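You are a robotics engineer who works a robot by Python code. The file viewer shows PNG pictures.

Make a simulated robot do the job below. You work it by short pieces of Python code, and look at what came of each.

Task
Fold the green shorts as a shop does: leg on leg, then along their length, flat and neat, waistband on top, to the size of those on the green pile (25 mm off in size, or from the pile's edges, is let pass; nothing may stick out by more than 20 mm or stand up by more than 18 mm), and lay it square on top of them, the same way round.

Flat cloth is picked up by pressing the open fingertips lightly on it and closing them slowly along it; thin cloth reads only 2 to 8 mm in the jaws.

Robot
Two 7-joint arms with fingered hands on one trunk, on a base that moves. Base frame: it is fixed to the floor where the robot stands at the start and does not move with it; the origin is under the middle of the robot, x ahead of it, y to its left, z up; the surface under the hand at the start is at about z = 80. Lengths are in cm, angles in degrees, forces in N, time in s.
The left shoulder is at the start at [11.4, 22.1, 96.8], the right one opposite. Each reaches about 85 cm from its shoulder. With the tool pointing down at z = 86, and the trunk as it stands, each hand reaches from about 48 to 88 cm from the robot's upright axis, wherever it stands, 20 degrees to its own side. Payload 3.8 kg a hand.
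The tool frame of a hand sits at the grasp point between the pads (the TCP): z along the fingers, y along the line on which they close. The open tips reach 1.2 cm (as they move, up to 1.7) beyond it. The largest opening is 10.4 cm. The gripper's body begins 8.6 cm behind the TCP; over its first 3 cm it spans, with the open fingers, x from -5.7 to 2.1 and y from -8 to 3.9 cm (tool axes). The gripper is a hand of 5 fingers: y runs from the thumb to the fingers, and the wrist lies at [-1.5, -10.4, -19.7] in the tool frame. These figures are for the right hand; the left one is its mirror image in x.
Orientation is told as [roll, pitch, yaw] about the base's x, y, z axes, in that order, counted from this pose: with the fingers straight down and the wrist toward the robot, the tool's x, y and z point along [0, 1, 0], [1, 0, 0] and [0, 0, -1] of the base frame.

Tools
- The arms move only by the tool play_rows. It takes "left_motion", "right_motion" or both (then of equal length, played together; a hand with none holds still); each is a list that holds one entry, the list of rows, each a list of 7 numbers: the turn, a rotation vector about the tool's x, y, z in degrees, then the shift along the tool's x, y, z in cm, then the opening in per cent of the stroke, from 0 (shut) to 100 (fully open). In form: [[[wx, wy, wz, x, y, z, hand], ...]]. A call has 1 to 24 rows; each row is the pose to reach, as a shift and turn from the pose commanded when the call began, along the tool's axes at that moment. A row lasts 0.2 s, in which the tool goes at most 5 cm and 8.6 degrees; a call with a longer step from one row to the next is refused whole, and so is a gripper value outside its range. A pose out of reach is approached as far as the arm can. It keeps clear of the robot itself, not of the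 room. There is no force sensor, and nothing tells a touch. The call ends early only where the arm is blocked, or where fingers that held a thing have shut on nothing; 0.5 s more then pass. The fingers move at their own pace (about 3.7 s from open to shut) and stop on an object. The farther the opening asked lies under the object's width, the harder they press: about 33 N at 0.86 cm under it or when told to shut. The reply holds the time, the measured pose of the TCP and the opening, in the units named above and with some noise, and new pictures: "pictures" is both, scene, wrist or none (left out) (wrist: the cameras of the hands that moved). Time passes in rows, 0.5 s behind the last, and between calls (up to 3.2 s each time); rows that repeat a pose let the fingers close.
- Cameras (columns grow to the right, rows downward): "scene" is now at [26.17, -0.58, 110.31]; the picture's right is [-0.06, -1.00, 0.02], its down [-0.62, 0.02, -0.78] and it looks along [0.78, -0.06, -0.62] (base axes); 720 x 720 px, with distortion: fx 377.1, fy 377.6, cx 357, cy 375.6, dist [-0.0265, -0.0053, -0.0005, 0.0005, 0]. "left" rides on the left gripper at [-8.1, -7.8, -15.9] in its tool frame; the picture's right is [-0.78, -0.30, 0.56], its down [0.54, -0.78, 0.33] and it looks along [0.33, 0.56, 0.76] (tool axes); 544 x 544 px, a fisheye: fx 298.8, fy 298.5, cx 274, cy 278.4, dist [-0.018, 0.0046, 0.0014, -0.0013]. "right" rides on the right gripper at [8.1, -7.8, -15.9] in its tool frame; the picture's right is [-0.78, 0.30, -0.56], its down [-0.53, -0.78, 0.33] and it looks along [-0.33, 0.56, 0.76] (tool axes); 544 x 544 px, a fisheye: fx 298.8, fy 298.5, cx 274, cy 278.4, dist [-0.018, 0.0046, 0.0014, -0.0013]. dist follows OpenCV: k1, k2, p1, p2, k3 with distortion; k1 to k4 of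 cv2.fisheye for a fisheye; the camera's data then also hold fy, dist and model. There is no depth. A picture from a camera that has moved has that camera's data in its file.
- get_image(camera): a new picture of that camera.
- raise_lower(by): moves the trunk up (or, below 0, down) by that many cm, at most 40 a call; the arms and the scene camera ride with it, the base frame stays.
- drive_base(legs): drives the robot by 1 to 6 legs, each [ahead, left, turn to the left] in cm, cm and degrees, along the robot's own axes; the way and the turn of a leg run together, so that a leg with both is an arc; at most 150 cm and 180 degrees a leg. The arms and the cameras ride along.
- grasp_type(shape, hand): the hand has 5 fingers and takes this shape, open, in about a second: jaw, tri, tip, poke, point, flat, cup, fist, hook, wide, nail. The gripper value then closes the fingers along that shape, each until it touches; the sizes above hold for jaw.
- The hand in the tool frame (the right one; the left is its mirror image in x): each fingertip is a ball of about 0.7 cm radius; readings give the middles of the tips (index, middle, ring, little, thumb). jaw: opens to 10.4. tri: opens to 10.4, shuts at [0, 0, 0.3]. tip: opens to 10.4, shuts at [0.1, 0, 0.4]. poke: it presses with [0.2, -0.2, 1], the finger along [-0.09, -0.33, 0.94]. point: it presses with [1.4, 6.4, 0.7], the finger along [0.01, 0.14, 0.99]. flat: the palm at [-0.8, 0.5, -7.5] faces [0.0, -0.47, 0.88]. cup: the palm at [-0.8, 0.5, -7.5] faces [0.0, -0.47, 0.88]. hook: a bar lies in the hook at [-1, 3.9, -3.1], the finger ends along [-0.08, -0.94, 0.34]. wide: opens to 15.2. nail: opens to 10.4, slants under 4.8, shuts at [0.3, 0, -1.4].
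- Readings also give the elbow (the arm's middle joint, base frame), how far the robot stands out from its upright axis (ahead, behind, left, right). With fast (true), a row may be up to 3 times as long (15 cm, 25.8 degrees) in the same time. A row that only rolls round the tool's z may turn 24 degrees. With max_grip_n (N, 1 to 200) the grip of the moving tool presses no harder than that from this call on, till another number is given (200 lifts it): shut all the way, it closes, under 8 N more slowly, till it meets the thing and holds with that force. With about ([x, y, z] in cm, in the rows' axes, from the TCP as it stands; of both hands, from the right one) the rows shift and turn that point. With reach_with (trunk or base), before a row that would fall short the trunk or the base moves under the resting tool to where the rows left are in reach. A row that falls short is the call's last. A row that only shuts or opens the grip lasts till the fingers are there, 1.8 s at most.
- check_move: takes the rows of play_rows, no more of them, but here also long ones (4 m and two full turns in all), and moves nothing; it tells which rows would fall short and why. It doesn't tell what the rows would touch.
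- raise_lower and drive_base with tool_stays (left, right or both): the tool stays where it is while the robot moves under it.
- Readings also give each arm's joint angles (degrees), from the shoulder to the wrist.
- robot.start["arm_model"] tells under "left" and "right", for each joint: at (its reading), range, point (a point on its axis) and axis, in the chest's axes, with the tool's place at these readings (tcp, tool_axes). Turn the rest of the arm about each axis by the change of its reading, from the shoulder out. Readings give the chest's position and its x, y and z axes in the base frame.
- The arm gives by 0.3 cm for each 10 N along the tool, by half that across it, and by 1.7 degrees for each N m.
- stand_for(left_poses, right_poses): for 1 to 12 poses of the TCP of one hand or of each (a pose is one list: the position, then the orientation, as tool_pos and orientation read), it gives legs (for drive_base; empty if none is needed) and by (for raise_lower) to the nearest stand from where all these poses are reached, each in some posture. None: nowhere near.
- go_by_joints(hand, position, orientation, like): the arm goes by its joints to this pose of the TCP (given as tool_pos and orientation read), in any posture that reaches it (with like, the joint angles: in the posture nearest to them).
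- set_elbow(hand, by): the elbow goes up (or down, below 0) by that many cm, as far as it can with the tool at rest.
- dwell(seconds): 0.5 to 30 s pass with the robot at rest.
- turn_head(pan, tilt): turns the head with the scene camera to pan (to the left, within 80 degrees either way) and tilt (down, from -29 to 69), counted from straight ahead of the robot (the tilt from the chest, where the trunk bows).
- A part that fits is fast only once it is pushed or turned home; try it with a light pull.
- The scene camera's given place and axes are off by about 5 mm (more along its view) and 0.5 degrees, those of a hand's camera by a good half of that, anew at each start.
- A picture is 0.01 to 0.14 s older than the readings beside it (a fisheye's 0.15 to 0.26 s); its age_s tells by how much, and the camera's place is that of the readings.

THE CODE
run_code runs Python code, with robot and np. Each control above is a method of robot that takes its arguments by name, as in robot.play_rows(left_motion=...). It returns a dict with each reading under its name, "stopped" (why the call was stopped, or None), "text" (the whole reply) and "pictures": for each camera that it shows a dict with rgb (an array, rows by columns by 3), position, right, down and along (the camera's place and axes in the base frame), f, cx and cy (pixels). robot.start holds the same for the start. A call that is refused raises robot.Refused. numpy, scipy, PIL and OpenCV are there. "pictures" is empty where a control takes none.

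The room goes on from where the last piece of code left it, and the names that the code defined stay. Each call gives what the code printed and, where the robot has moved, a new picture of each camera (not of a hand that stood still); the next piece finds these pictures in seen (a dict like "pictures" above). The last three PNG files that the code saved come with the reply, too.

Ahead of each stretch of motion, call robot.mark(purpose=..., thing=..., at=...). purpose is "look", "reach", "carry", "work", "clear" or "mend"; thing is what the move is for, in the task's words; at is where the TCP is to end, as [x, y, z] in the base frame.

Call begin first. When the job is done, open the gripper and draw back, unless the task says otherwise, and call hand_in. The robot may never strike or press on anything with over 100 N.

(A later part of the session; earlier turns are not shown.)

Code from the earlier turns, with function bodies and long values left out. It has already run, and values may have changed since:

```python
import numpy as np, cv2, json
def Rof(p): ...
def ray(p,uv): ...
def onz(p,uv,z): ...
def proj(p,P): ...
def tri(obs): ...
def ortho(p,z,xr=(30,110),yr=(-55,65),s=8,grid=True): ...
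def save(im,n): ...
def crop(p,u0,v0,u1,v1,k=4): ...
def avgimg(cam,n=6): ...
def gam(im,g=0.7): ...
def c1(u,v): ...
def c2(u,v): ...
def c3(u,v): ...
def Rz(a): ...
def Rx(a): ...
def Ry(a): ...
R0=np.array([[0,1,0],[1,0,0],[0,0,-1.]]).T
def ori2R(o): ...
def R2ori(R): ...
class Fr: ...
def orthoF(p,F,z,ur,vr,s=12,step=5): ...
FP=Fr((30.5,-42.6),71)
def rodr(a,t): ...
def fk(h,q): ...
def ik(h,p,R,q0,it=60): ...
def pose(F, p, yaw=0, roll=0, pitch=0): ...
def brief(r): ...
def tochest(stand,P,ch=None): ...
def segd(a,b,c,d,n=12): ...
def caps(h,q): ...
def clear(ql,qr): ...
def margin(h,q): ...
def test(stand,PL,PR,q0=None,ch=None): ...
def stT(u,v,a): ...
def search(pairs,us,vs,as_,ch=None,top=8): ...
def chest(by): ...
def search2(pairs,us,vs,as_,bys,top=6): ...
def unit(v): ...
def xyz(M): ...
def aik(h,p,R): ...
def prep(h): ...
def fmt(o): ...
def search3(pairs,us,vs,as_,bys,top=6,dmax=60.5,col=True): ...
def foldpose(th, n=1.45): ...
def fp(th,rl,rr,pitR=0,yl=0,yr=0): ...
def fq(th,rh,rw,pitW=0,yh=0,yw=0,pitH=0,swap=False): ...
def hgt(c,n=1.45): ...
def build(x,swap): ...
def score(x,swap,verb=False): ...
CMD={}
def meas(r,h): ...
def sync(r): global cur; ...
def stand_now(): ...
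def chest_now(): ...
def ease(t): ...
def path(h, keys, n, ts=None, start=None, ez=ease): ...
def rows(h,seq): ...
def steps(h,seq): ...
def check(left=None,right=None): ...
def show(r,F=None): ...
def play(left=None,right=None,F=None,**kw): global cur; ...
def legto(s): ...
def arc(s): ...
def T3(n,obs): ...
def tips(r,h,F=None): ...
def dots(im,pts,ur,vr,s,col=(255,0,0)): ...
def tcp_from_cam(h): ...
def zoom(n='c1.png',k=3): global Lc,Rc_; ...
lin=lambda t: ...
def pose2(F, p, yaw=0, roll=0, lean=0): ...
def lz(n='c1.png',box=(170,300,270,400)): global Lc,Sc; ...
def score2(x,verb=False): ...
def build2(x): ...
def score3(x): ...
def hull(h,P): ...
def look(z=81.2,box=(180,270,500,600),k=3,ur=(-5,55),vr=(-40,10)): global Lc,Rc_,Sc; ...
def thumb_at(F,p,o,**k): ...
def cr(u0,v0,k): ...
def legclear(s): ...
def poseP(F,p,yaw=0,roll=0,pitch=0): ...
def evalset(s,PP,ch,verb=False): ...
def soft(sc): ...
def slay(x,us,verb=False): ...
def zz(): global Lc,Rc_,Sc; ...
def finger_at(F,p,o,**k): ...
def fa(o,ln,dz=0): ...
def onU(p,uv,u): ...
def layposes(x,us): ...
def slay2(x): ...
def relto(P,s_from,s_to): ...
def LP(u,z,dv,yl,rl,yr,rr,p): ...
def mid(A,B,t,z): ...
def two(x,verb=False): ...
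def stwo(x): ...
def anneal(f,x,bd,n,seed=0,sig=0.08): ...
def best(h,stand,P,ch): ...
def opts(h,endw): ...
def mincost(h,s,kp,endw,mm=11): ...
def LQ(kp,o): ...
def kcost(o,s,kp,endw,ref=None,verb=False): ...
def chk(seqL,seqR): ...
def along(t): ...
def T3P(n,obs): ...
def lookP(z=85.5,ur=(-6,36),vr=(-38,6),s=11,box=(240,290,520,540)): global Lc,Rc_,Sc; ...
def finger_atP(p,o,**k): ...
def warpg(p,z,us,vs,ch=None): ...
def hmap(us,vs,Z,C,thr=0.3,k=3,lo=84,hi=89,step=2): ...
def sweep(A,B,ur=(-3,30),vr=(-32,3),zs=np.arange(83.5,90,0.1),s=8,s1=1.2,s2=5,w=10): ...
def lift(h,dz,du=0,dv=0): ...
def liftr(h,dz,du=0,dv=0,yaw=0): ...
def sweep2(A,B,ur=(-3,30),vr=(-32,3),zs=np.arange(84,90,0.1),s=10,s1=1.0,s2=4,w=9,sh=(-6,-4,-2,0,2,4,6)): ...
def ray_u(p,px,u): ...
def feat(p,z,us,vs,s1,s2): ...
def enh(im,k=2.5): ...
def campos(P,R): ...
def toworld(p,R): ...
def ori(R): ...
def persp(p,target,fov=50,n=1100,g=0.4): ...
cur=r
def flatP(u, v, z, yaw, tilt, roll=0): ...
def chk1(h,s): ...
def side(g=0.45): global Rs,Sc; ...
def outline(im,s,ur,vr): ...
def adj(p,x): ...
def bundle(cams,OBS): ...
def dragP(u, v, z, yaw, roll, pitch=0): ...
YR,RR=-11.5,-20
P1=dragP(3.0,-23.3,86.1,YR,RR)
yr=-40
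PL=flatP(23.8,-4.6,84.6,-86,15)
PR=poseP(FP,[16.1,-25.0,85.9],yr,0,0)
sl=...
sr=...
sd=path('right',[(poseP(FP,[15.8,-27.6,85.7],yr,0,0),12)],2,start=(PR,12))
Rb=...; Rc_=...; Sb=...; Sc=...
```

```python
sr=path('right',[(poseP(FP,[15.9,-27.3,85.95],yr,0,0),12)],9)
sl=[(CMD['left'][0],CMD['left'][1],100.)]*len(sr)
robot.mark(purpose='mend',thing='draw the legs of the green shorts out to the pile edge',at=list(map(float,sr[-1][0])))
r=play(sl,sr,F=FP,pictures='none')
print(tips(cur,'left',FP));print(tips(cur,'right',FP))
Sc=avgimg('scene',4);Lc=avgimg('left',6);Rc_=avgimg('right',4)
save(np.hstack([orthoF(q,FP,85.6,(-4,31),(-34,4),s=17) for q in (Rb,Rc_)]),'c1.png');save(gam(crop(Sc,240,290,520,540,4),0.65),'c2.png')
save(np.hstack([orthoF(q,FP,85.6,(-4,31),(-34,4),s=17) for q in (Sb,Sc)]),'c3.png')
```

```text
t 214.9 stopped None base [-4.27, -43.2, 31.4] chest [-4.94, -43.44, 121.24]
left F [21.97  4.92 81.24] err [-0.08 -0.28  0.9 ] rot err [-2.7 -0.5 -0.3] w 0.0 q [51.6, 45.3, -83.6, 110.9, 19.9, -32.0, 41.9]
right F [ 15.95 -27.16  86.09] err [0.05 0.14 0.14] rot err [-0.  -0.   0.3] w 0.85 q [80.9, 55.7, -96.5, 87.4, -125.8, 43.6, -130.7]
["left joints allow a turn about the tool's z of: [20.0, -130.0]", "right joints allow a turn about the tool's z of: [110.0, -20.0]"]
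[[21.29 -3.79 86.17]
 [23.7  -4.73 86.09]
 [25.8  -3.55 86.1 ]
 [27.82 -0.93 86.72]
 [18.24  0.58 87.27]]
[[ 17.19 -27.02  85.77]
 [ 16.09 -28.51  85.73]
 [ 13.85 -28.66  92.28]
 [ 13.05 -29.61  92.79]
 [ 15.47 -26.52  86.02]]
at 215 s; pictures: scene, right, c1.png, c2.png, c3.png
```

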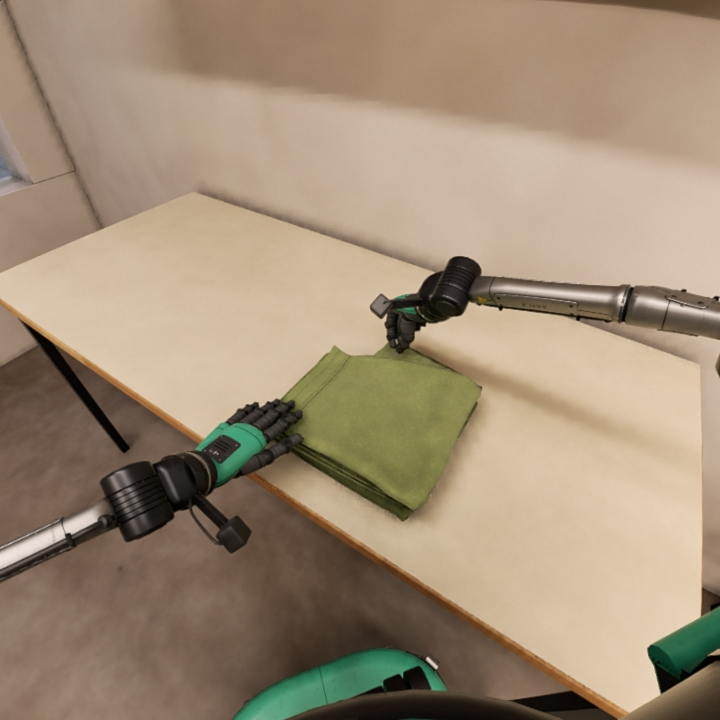

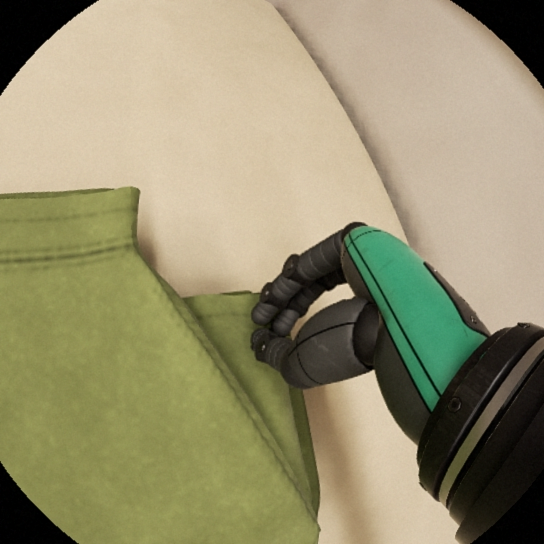

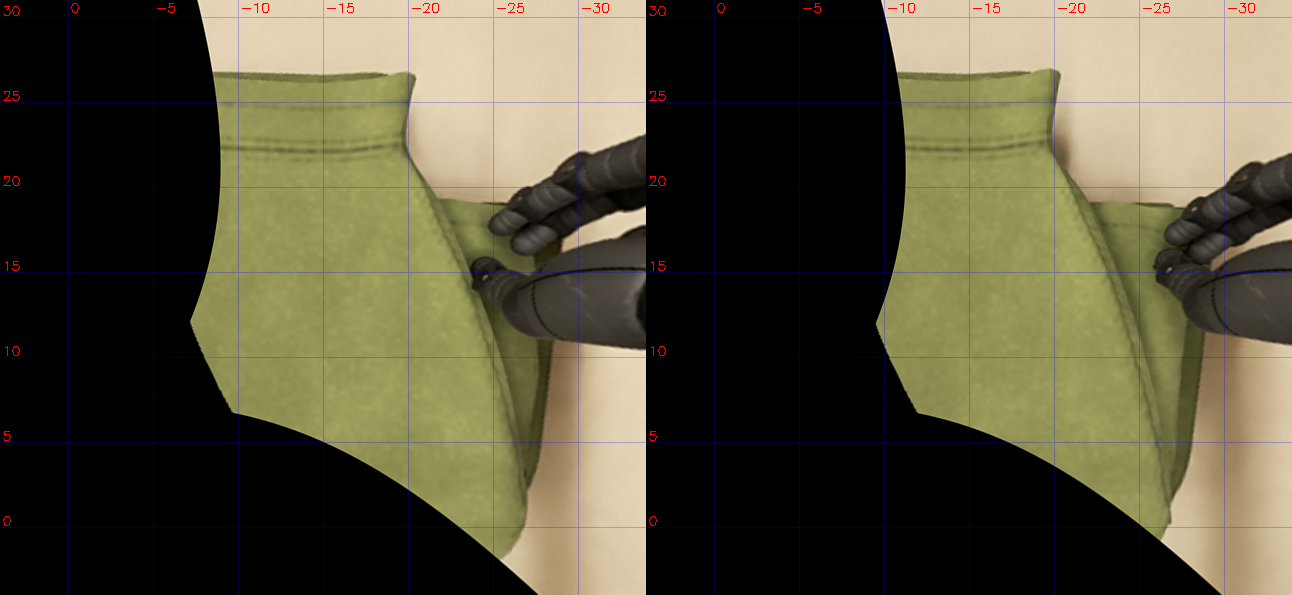

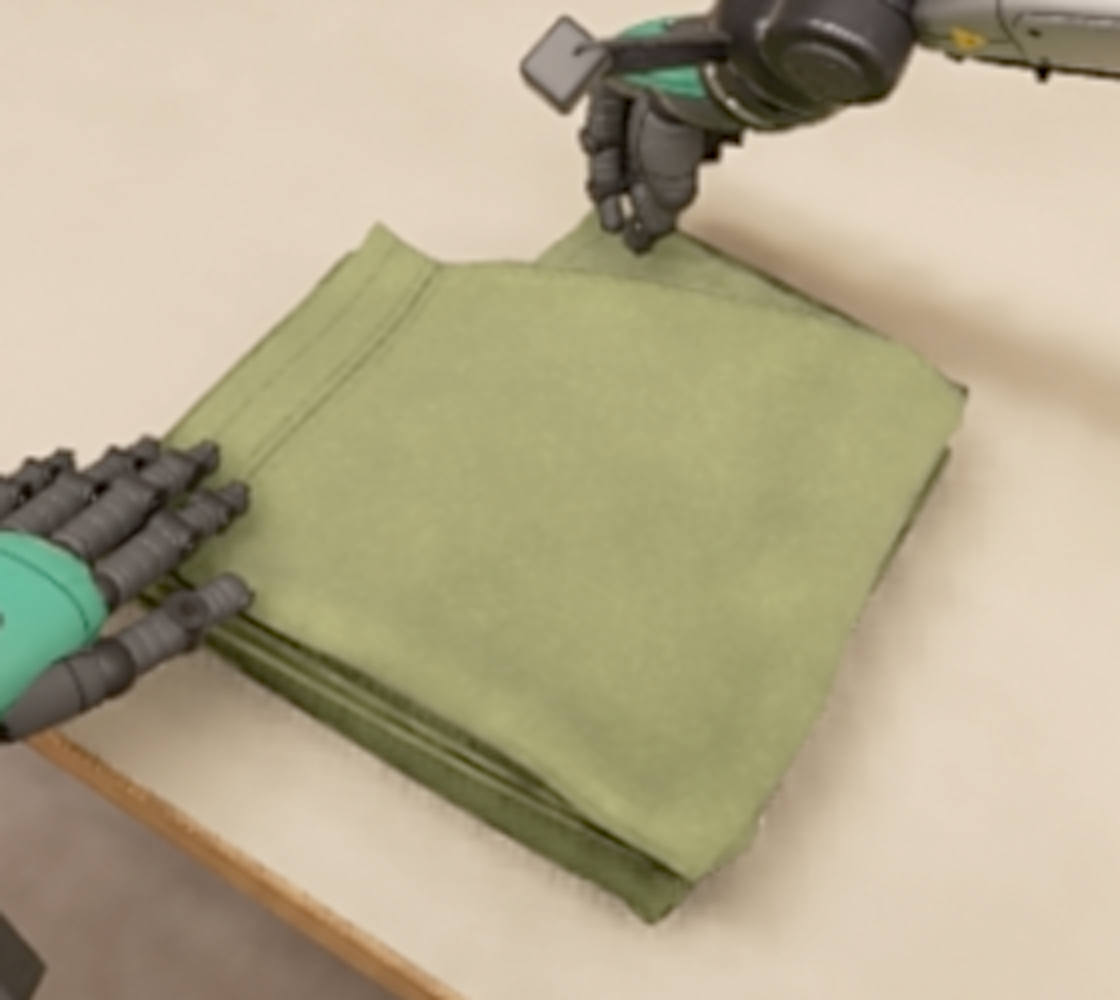

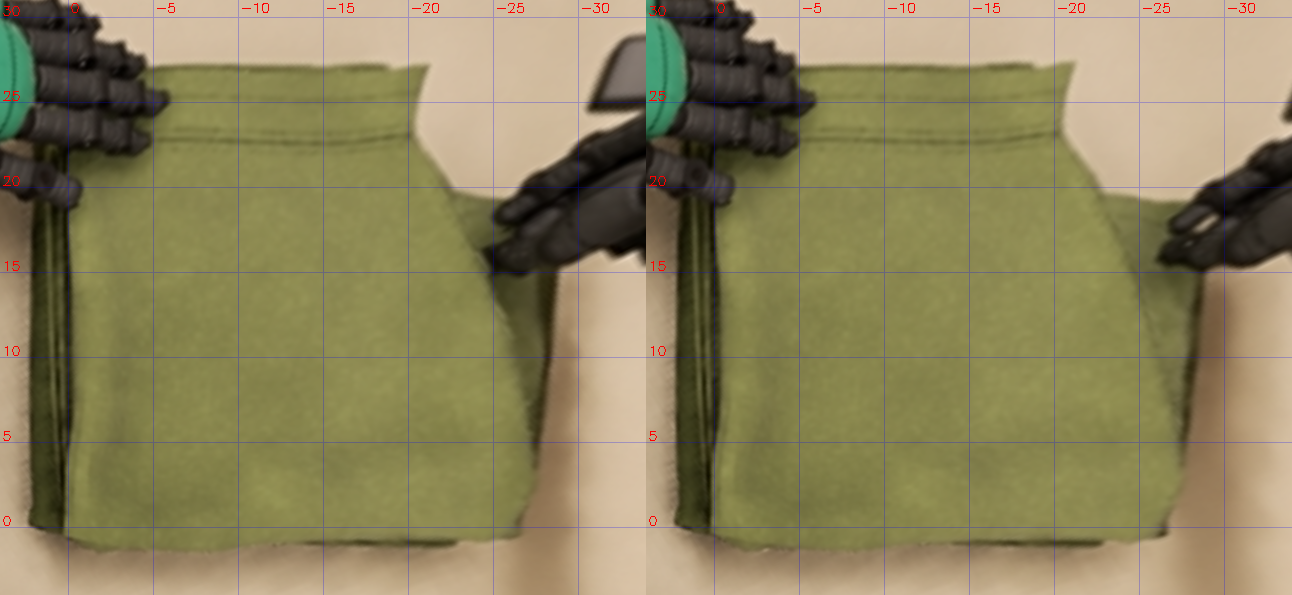

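```python
def thumbP(u,v,z,o,yaw,roll=0):
    # thumb tip centre at (u,v,z) at opening o
    R=FP.R@Rz(yaw)@Rx(roll)@R0
    return FP.w([u,v,z])-R@[0,-(0.8+0.0515*o),0.3],R
YP,RP=-20,-6
sr=path('right',[(poseP(FP,[16.0,-27.2,88.6],-38,0,0),20),(thumbP(14.8,-25.2,90.0,45,YP,RP),45)],9,ts=[0.45,1])
sl=[(CMD['left'][0],CMD['left'][1],100.)]*len(sr)
later=[(thumbP(14.8,-25.2,85.8,45,YP,RP)+(45,)),(thumbP(14.8,-25.2,85.8,0,YP,RP)+(45,)),(thumbP(14.8,-28,86.3,0,YP,RP)+(45,))]
print(chk(sl,sr),chk1('right',sr+later))
if all('short' not in l for l in chk(sl,sr)):
    r=play(sl,sr,F=FP,pictures='none')
    print(tips(cur,'right',FP))
    Sc=avgimg('scene',6);Rc_=avgimg('right',6)
    save(orthoF(Rc_,FP,85.4,(5,28),(-34,-14),s=45,step=1),'c1.png');save(gam(crop(Sc,360,315,450,385,12),0.6),'c2.png');save(gam(crop(Rc_,130,230,380,480,4),0.6),'c3.png')
    print(FP.l(np.array(Rc_['position'])))
```

```text
['every row is in reach'] ['every row is in reach']
t 217.3 stopped None base [-4.27, -43.2, 31.4] chest [-4.88, -43.47, 121.26]
left F [21.98  4.88 81.2 ] err [-0.06 -0.32  0.86] rot err [-2.7 -0.6 -0.3] w 9.58 q [51.5, 45.3, -83.5, 110.9, 19.7, -32.1, 41.9]
right F [ 17.75 -26.24  90.27] err [ 0.01 -0.   -0.03] rot err [ 0.2 -0.2  0.1] w 4.62 q [85.7, 55.4, -95.8, 87.6, -113.1, 42.7, -158.9]
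["left joints allow a turn about the tool's z of: [20.0, -130.0]", "right joints allow a turn about the tool's z of: [140.0, 0.0]"]
[[ 21.02 -26.57  89.79]
 [ 20.34 -28.23  89.96]
 [ 16.46 -27.83  96.17]
 [ 16.   -28.66  96.78]
 [ 14.83 -25.21  89.97]]
[ 13.66619372 -14.56420094 105.25      ]
at 217 s; pictures: scene, right, left, c1.png, c2.png, c3.png
```

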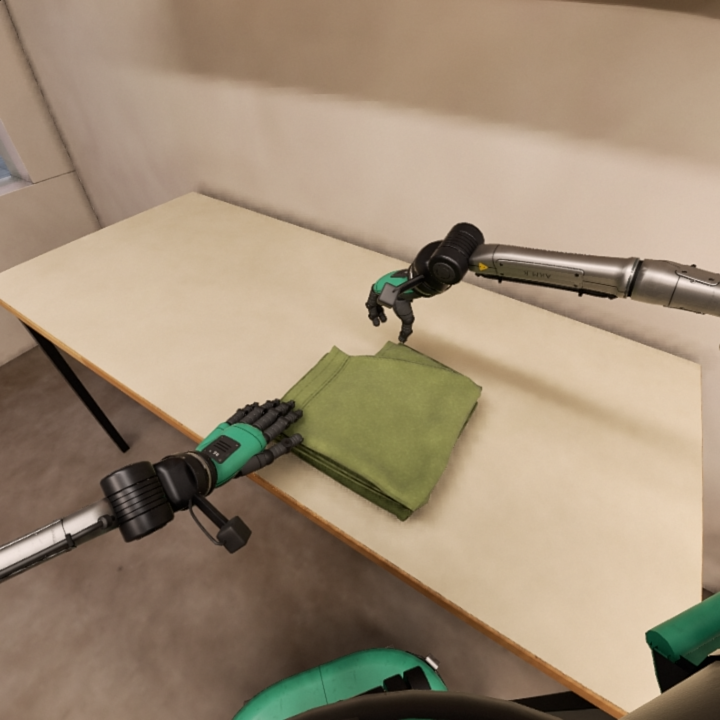

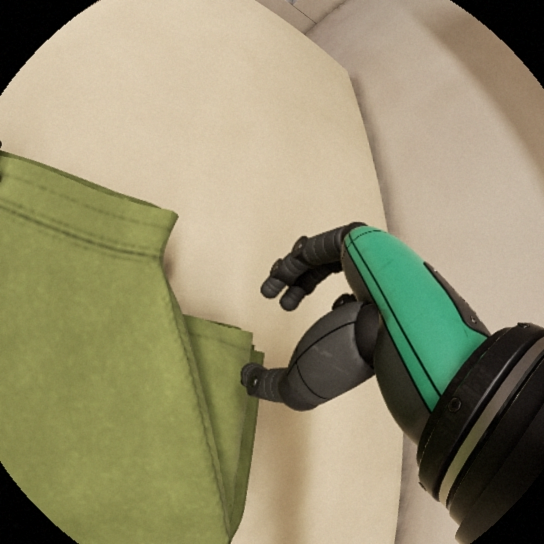

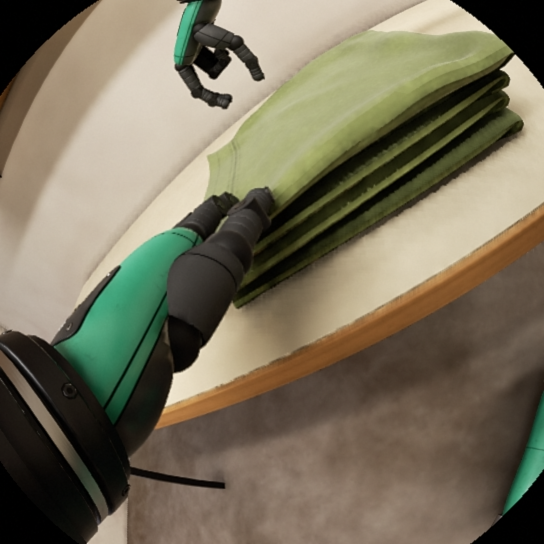

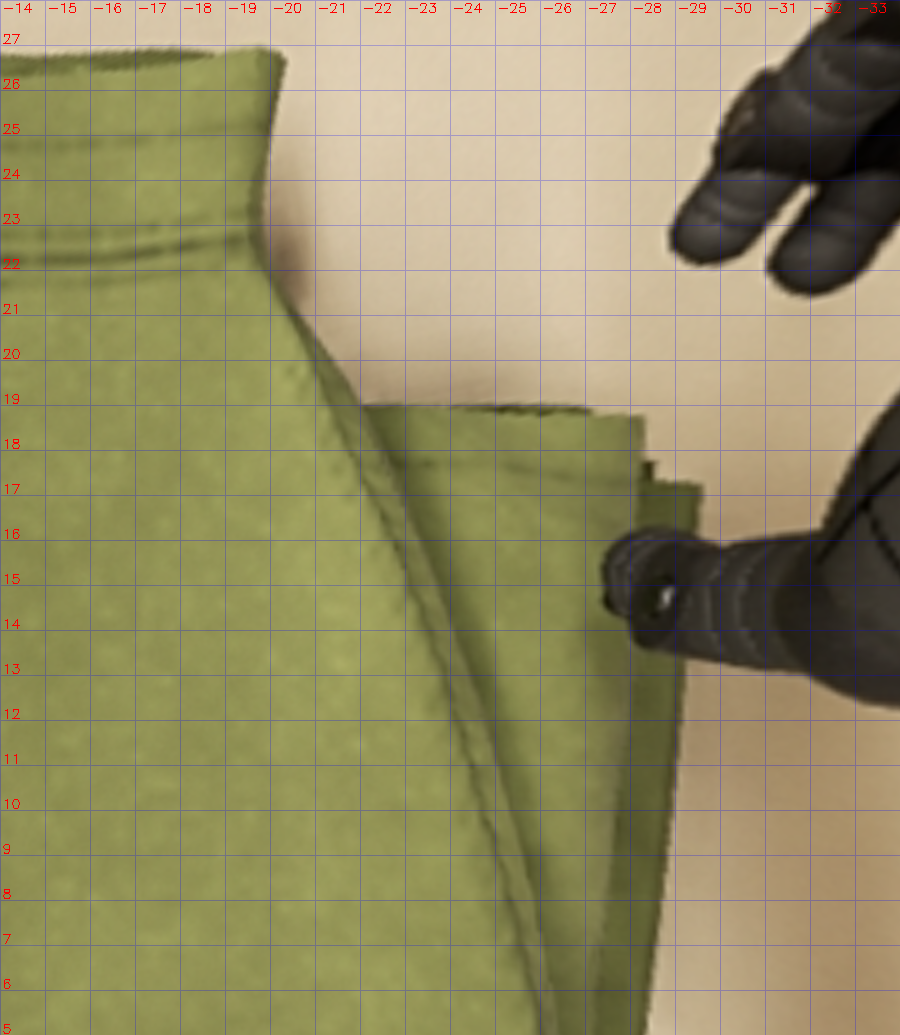

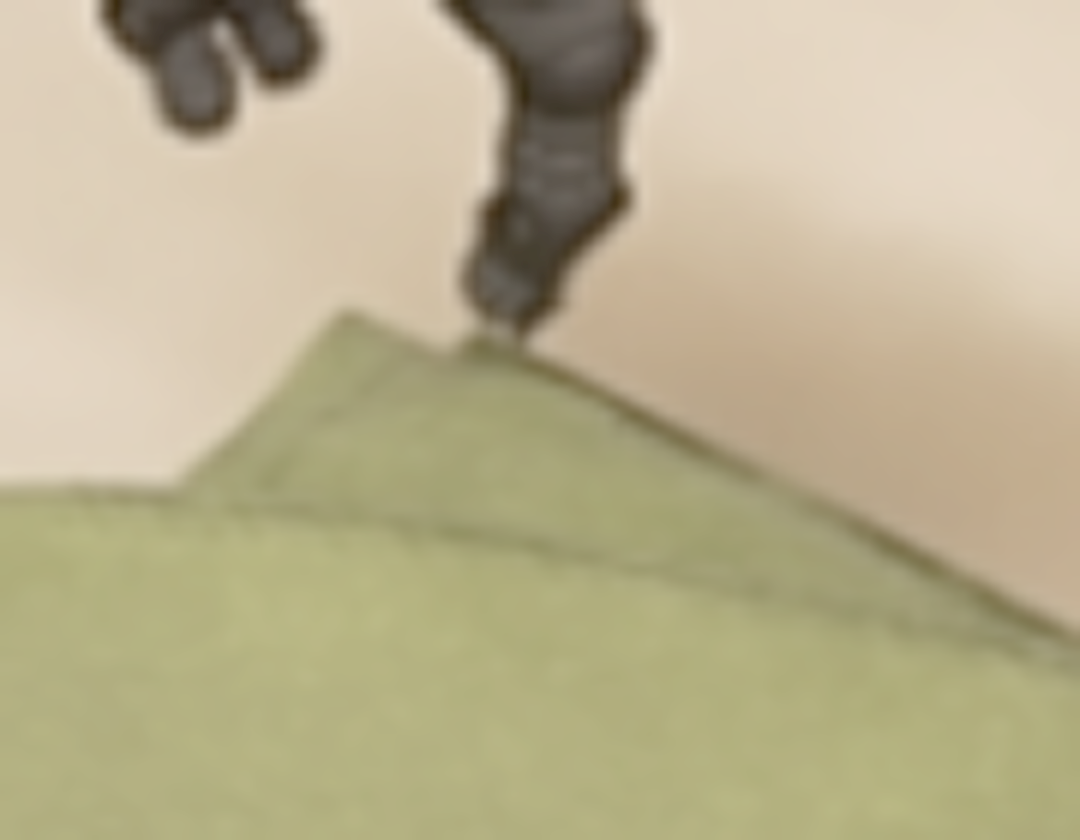

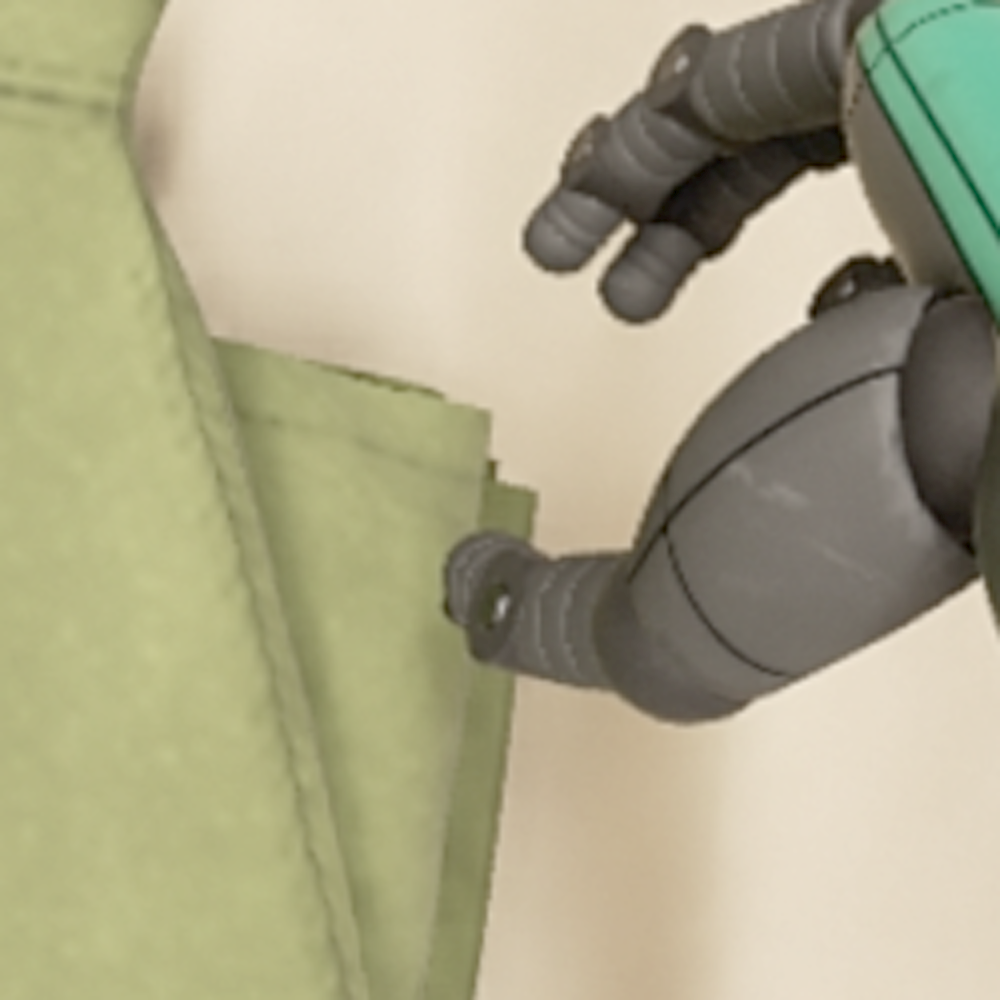

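```python
def thumbP(u,v,z,o,yaw,roll=0,pitch=0):
    R=FP.R@Rz(yaw)@Ry(pitch)@Rx(roll)@R0
    return FP.w([u,v,z])-R@[0,-(0.8+0.0515*o),0.3],R
YP,RP,PP=-21,-3,2
P1=thumbP(15.0,-25.0,85.8,45,YP,RP,PP)
print(FP.l(P1[0]+np.array(cur['right_fingertips'])@P1[1].T).round(2))
sr=path('right',[(P1,45)],7)
sl=[(CMD['left'][0],CMD['left'][1],100.)]*len(sr)
print(chk(sl,sr))
if all('short' not in l for l in chk(sl,sr)):
    robot.mark(purpose='mend',thing='pinch the leg hems of the green shorts',at=list(map(float,P1[0])))
    r=play(sl,sr,F=FP,pictures='none')
    print(tips(cur,'right',FP))
    Rc_=avgimg('right',4);save(gam(crop(Rc_,150,230,350,430,5),0.6),'c3.png')
```

```text
[[ 21.17 -26.47  85.44]
 [ 20.47 -28.12  85.52]
 [ 16.7  -28.01  91.81]
 [ 16.24 -28.87  92.38]
 [ 15.02 -25.01  85.8 ]]
['every row is in reach']
t 219.2 stopped None base [-4.27, -43.2, 31.4] chest [-4.91, -43.5, 121.26]
left F [21.97  4.87 81.26] err [-0.07 -0.33  0.92] rot err [-2.8 -0.5 -0.3] w 0.0 q [51.5, 45.2, -83.5, 110.9, 19.8, -32.0, 41.9]
right F [ 17.92 -26.12  86.24] err [-0.   -0.01  0.25] rot err [-0.1  0.   0.2] w 4.77 q [81.9, 52.1, -96.1, 81.5, -109.9, 39.9, -160.9]
["left joints allow a turn about the tool's z of: [20.0, -130.0]", "right joints allow a turn about the tool's z of: [120.0, 0.0]"]
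[[ 21.17 -26.47  85.68]
 [ 20.47 -28.13  85.77]
 [ 16.71 -28.02  92.07]
 [ 16.25 -28.87  92.64]
 [ 14.84 -25.04  86.12]]
at 219 s; pictures: scene, right, left, c3.png
```

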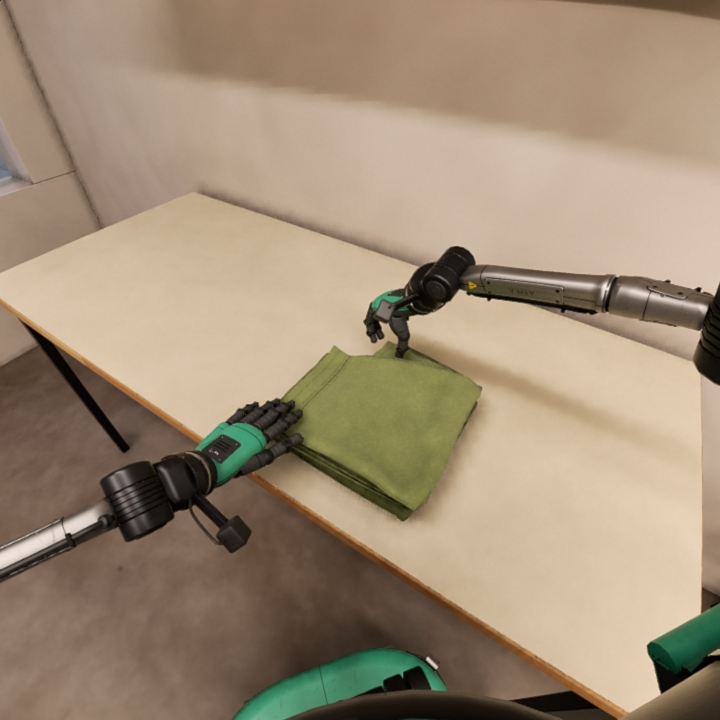

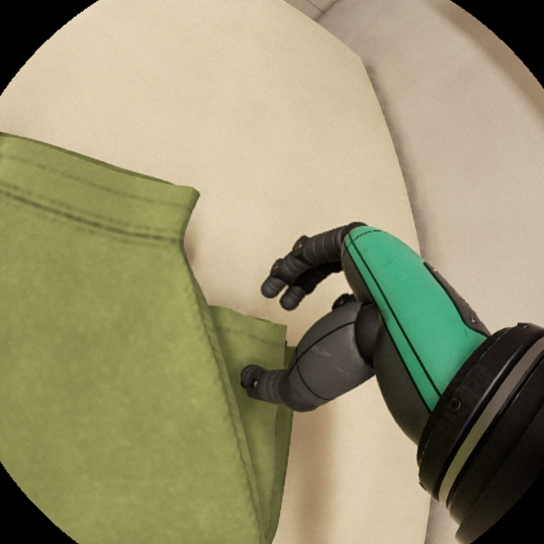

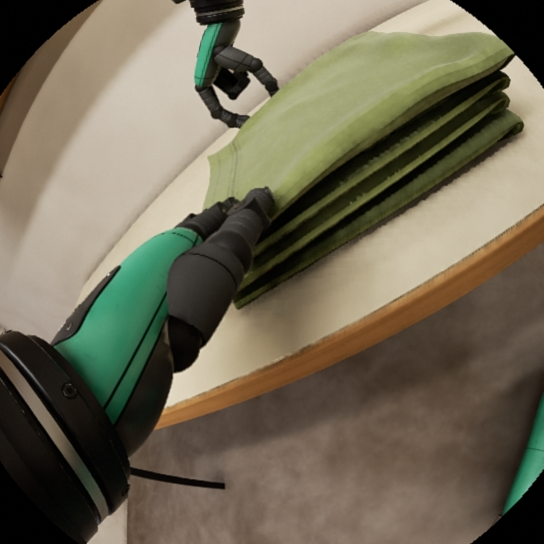

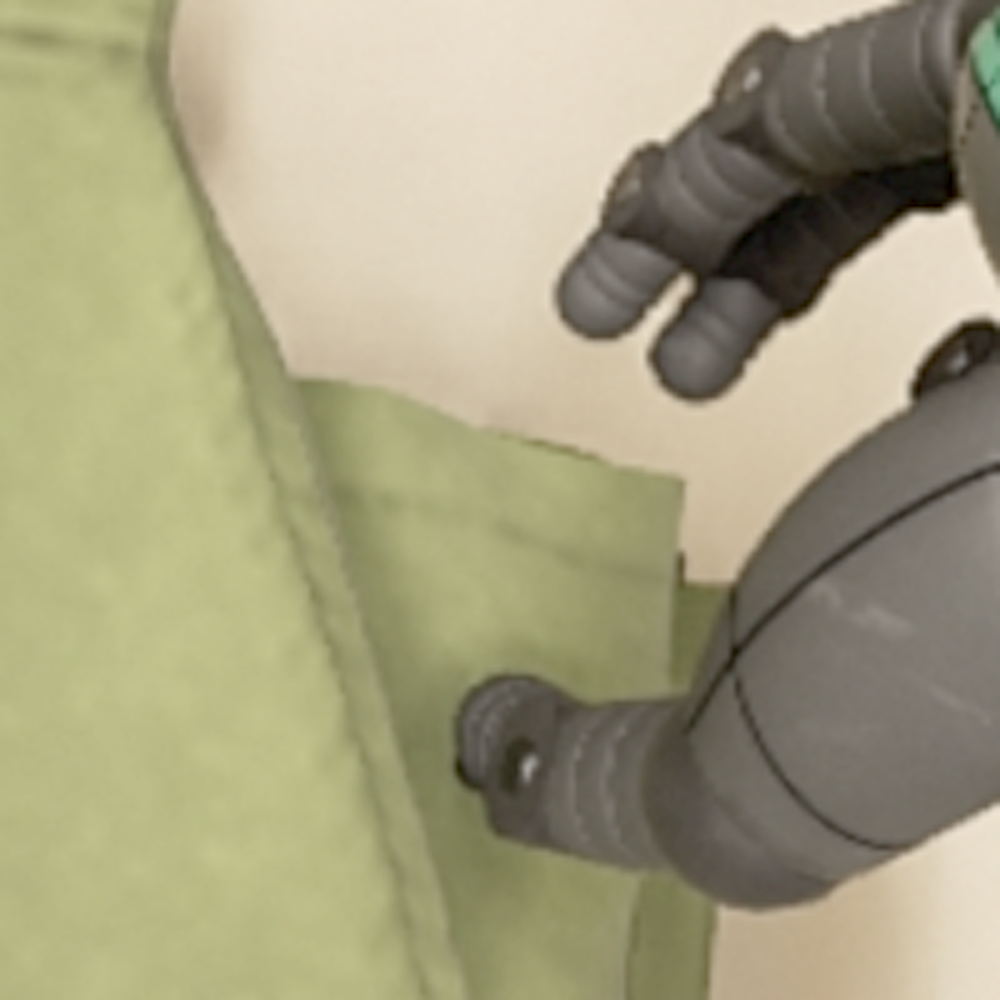

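```python
n=11;sr=[]
for i in range(1,n+1):
    o=45*(1-i/n);P,R=thumbP(15.0,-25.0,85.85,max(o,4),YP,RP,min(7,2+5*i/5));sr.append((P,R,o))
sr+=sr[-1:]*4
sl=[(CMD['left'][0],CMD['left'][1],100.)]*len(sr)
print(chk(sl,sr))
if all('short' not in l for l in chk(sl,sr)):
    r=play(sl,sr,F=FP,pictures='none',max_grip_n=20)
    print(tips(cur,'right',FP))
    Rc_=avgimg('right',4);Sc=avgimg('scene',4);save(gam(crop(Rc_,150,230,350,430,5),0.6),'c3.png');save(gam(crop(Sc,350,305,450,385,10),0.6),'c2.png')
```

```text
['every row is in reach']
t 223.0 stopped None base [-4.27, -43.2, 31.4] chest [-4.9, -43.48, 121.26]
left F [21.97  4.93 81.22] err [-0.07 -0.27  0.88] rot err [-2.8 -0.6 -0.3] w 9.58 q [51.4, 45.3, -83.5, 111.0, 19.6, -32.0, 42.0]
right F [ 15.99 -25.37  86.09] err [ 0.02 -0.01  0.07] rot err [-0.1  0.1  0.3] w 0.15 q [82.8, 53.0, -96.5, 82.8, -107.1, 45.1, -162.8]
["left joints allow a turn about the tool's z of: [20.0, -130.0]", "right joints allow a turn about the tool's z of: [130.0, 0.0]"]
[[ 16.85 -24.8   85.59]
 [ 15.88 -26.28  85.97]
 [ 15.6  -27.51  92.81]
 [ 15.02 -28.56  93.29]
 [ 16.29 -25.38  86.22]]
at 223 s; pictures: scene, right, c3.png, c2.png
```

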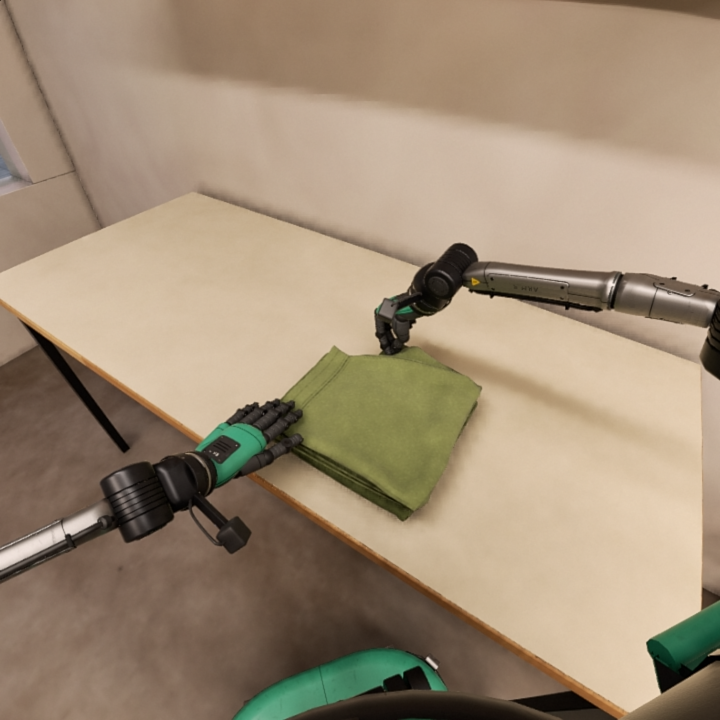

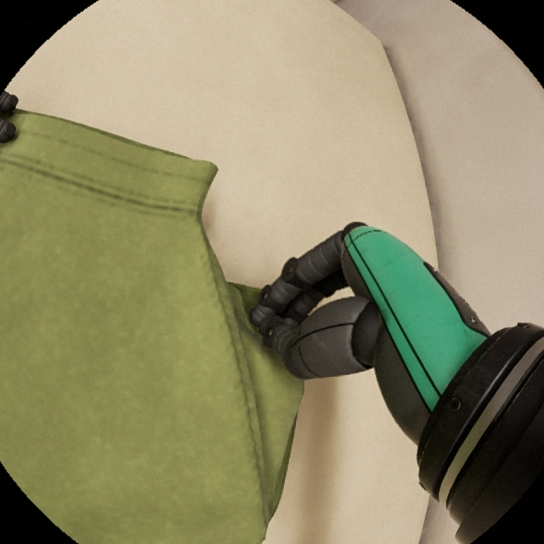

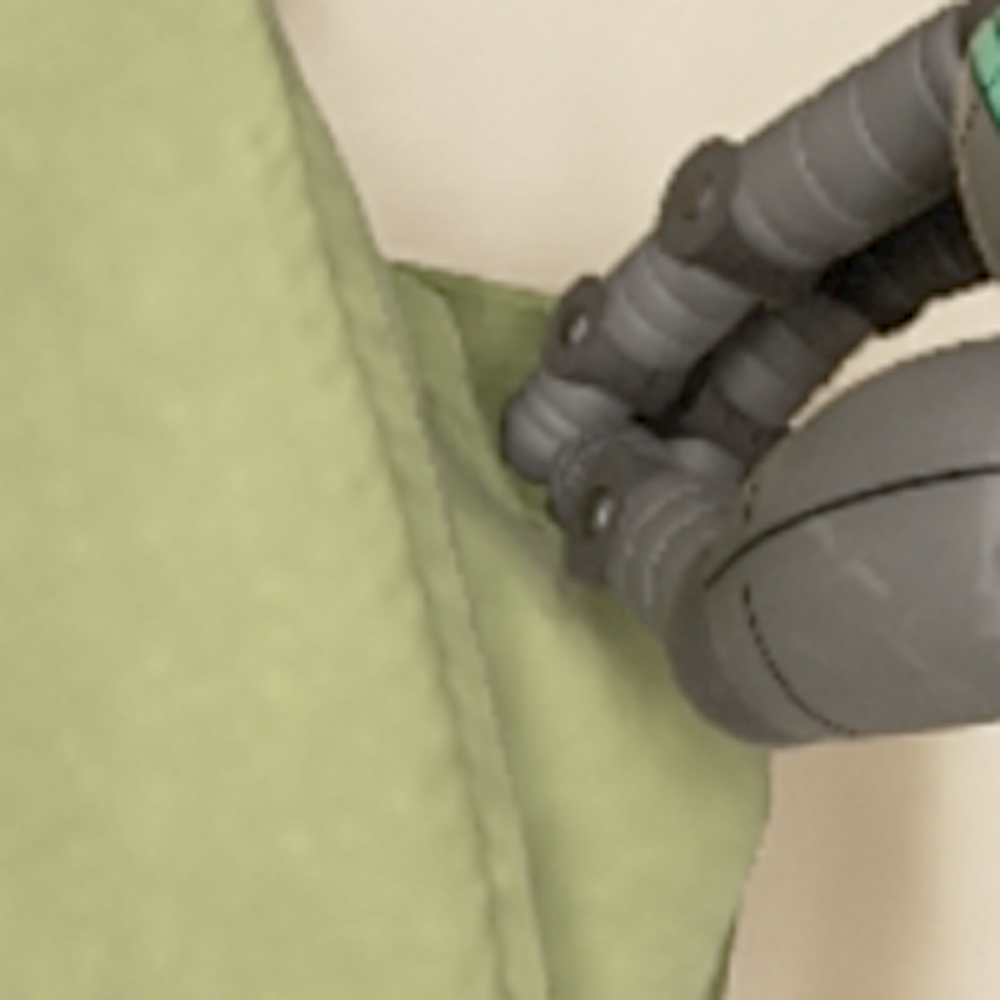

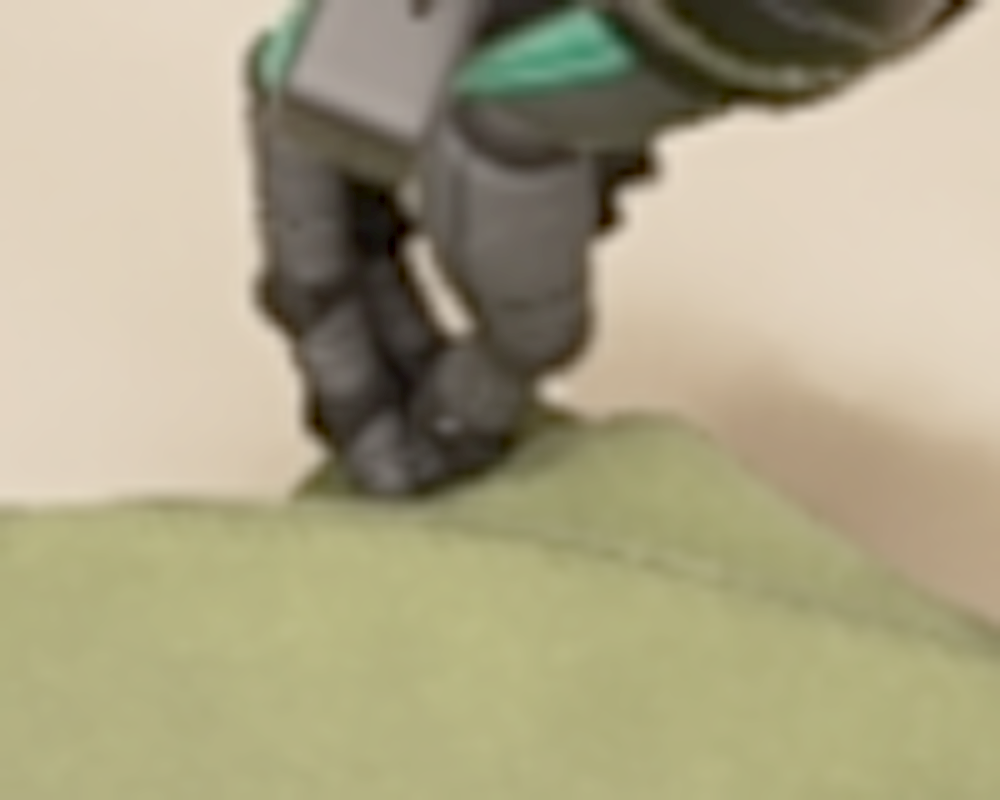

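```python
Rc_=avgimg('right',8);Sc=avgimg('scene',10);Lc=avgimg('left',8)
save(np.hstack([orthoF(Rc_,FP,z,(0,24),(-34,-18),s=38,step=2) for z in (85.4,87.2)]),'c1.png')
save(np.hstack([orthoF(Sc,FP,z,(0,24),(-34,-18),s=38,step=2) for z in (85.4,87.2)]),'c2.png')
save(persp(Lc,[13,-26,87],26,n=1000,g=0.55),'c3.png');print(FP.l(np.array(Rc_['position'])))
```

```text
[ 13.68947012 -15.00038692 102.37      ]
at 223 s; pictures: c1.png, c2.png, c3.png
```

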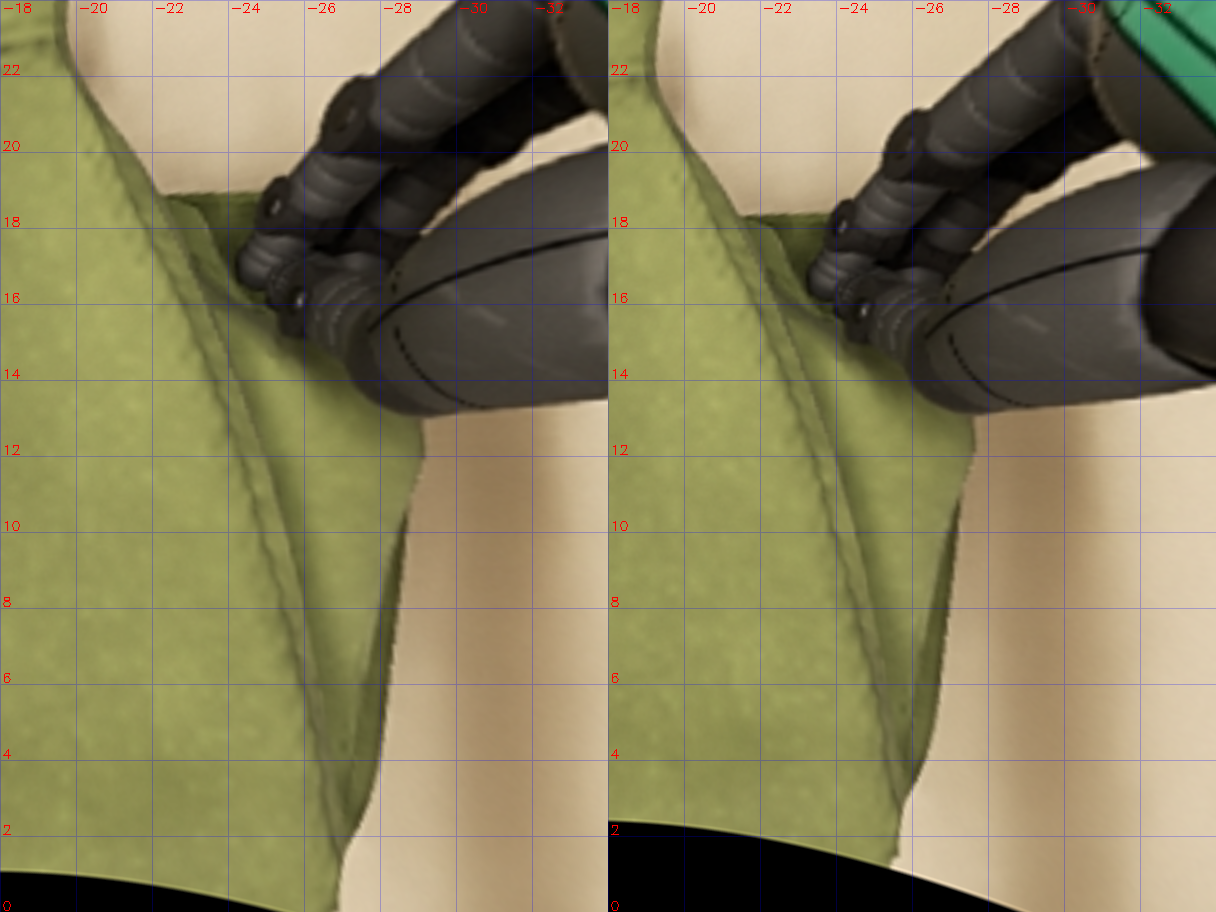

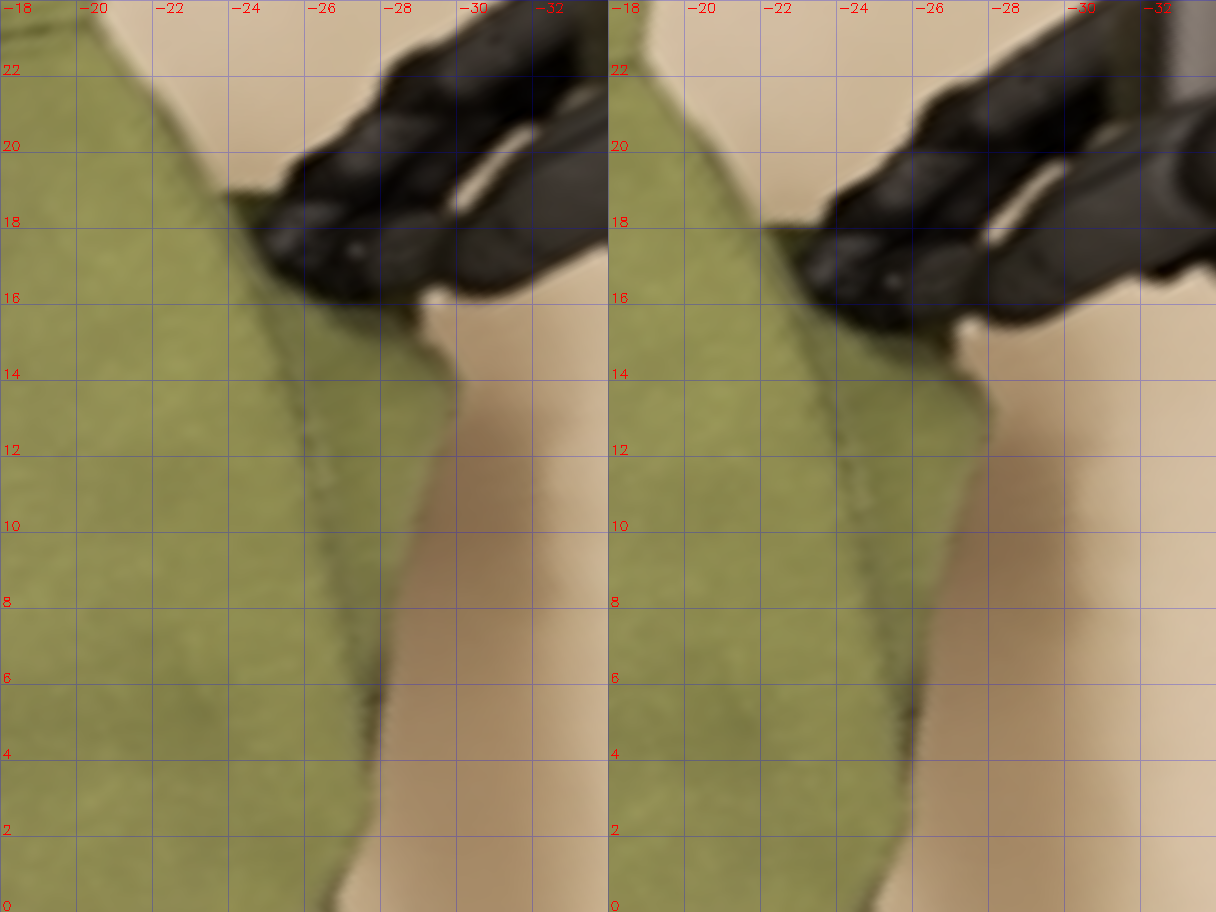

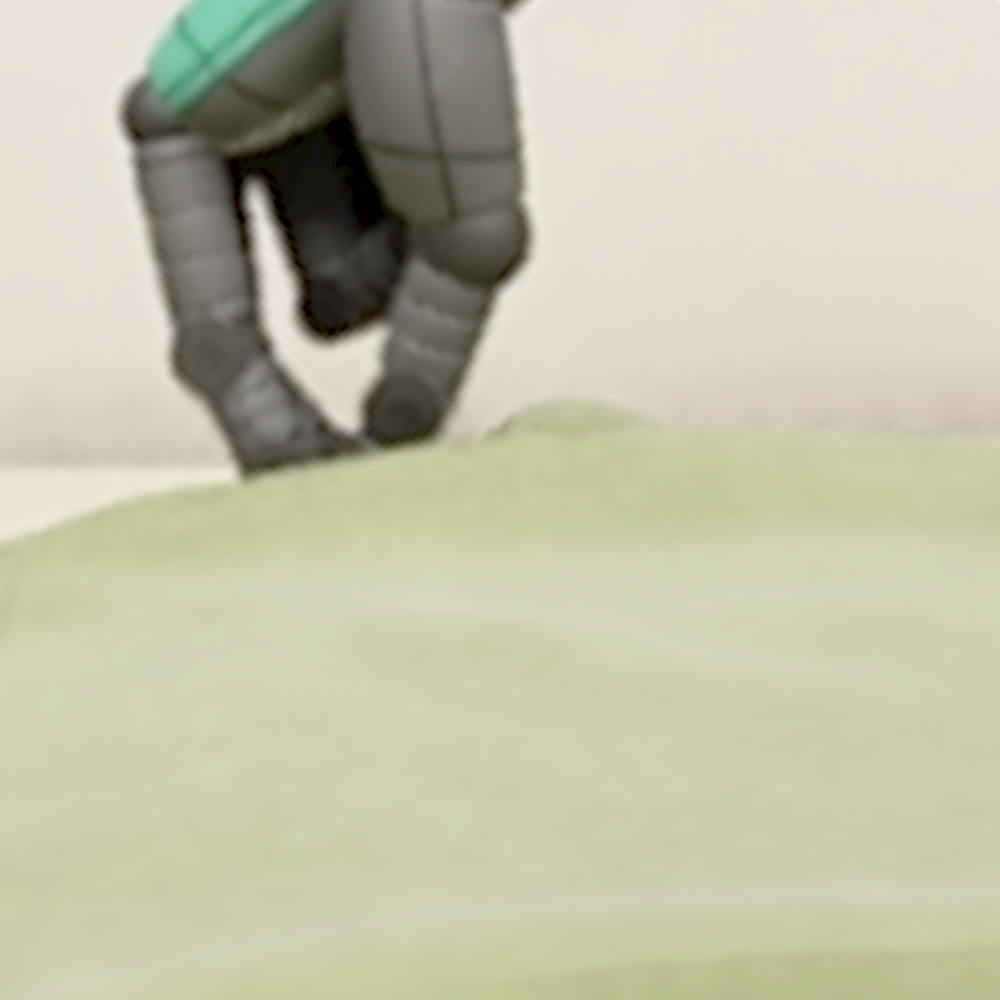

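```python
YP,RP=-22,-8
H=thumbP(11.0,-25.3,89.6,52,YP,RP,0)
sr=path('right',[(lift('right',2.3,0.5,-0.3),12),(H,52)],10,ts=[0.4,1])
sl=[(CMD['left'][0],CMD['left'][1],100.)]*len(sr)
later=[thumbP(11.0,-25.3,86.2,52,YP,RP)+(52,),thumbP(12.2,-25.8,86.3,4,YP,RP)+(52,),thumbP(12.2,-28.8,86.6,4,YP,RP)+(52,)]
print(chk(sl,sr),chk1('right',sr+later))
if all('short' not in l for l in chk(sl,sr)):
    robot.mark(purpose='mend',thing='take the legs of the green shorts by the arch',at=list(map(float,later[0][0])))
    r=play(sl,sr,F=FP,pictures='none')
    print(tips(cur,'right',FP))
    Rc_=avgimg('right',8);Sc=avgimg('scene',10);Lc=avgimg('left',8)
    save(np.hstack([orthoF(q,FP,86,(0,24),(-34,-18),s=38,step=2) for q in (Rc_,Sc)]),'c1.png')
    save(gam(crop(Rc_,130,230,350,480,4),0.6),'c2.png')
    save(persp(Lc,[13,-26,87],26,n=900,g=0.55),'c3.png');print(FP.l(np.array(Rc_['position'])))
```

```text
['every row is in reach'] ['every row is in reach']
t 225.6 stopped None base [-4.27, -43.2, 31.4] chest [-4.89, -43.49, 121.26]
left F [21.98  4.94 81.23] err [-0.06 -0.25  0.89] rot err [-2.9 -0.5 -0.2] w 0.0 q [51.3, 45.4, -83.4, 111.0, 19.4, -32.0, 42.1]
right F [ 14.19 -26.62  89.89] err [-0.05 -0.06 -0.01] rot err [0.  0.1 0.2] w 5.22 q [84.8, 61.4, -95.9, 94.2, -118.9, 43.7, -154.6]
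["left joints allow a turn about the tool's z of: [20.0, -130.0]", "right joints allow a turn about the tool's z of: [150.0, -10.0]"]
[[ 17.61 -27.02  89.3 ]
 [ 16.99 -28.69  89.57]
 [ 12.89 -28.01  95.81]
 [ 12.42 -28.9   96.6 ]
 [ 10.87 -25.33  89.59]]
[ 10.74446598 -14.27993525 104.51      ]
at 226 s; pictures: scene, right, left, c1.png, c2.png, c3.png
```

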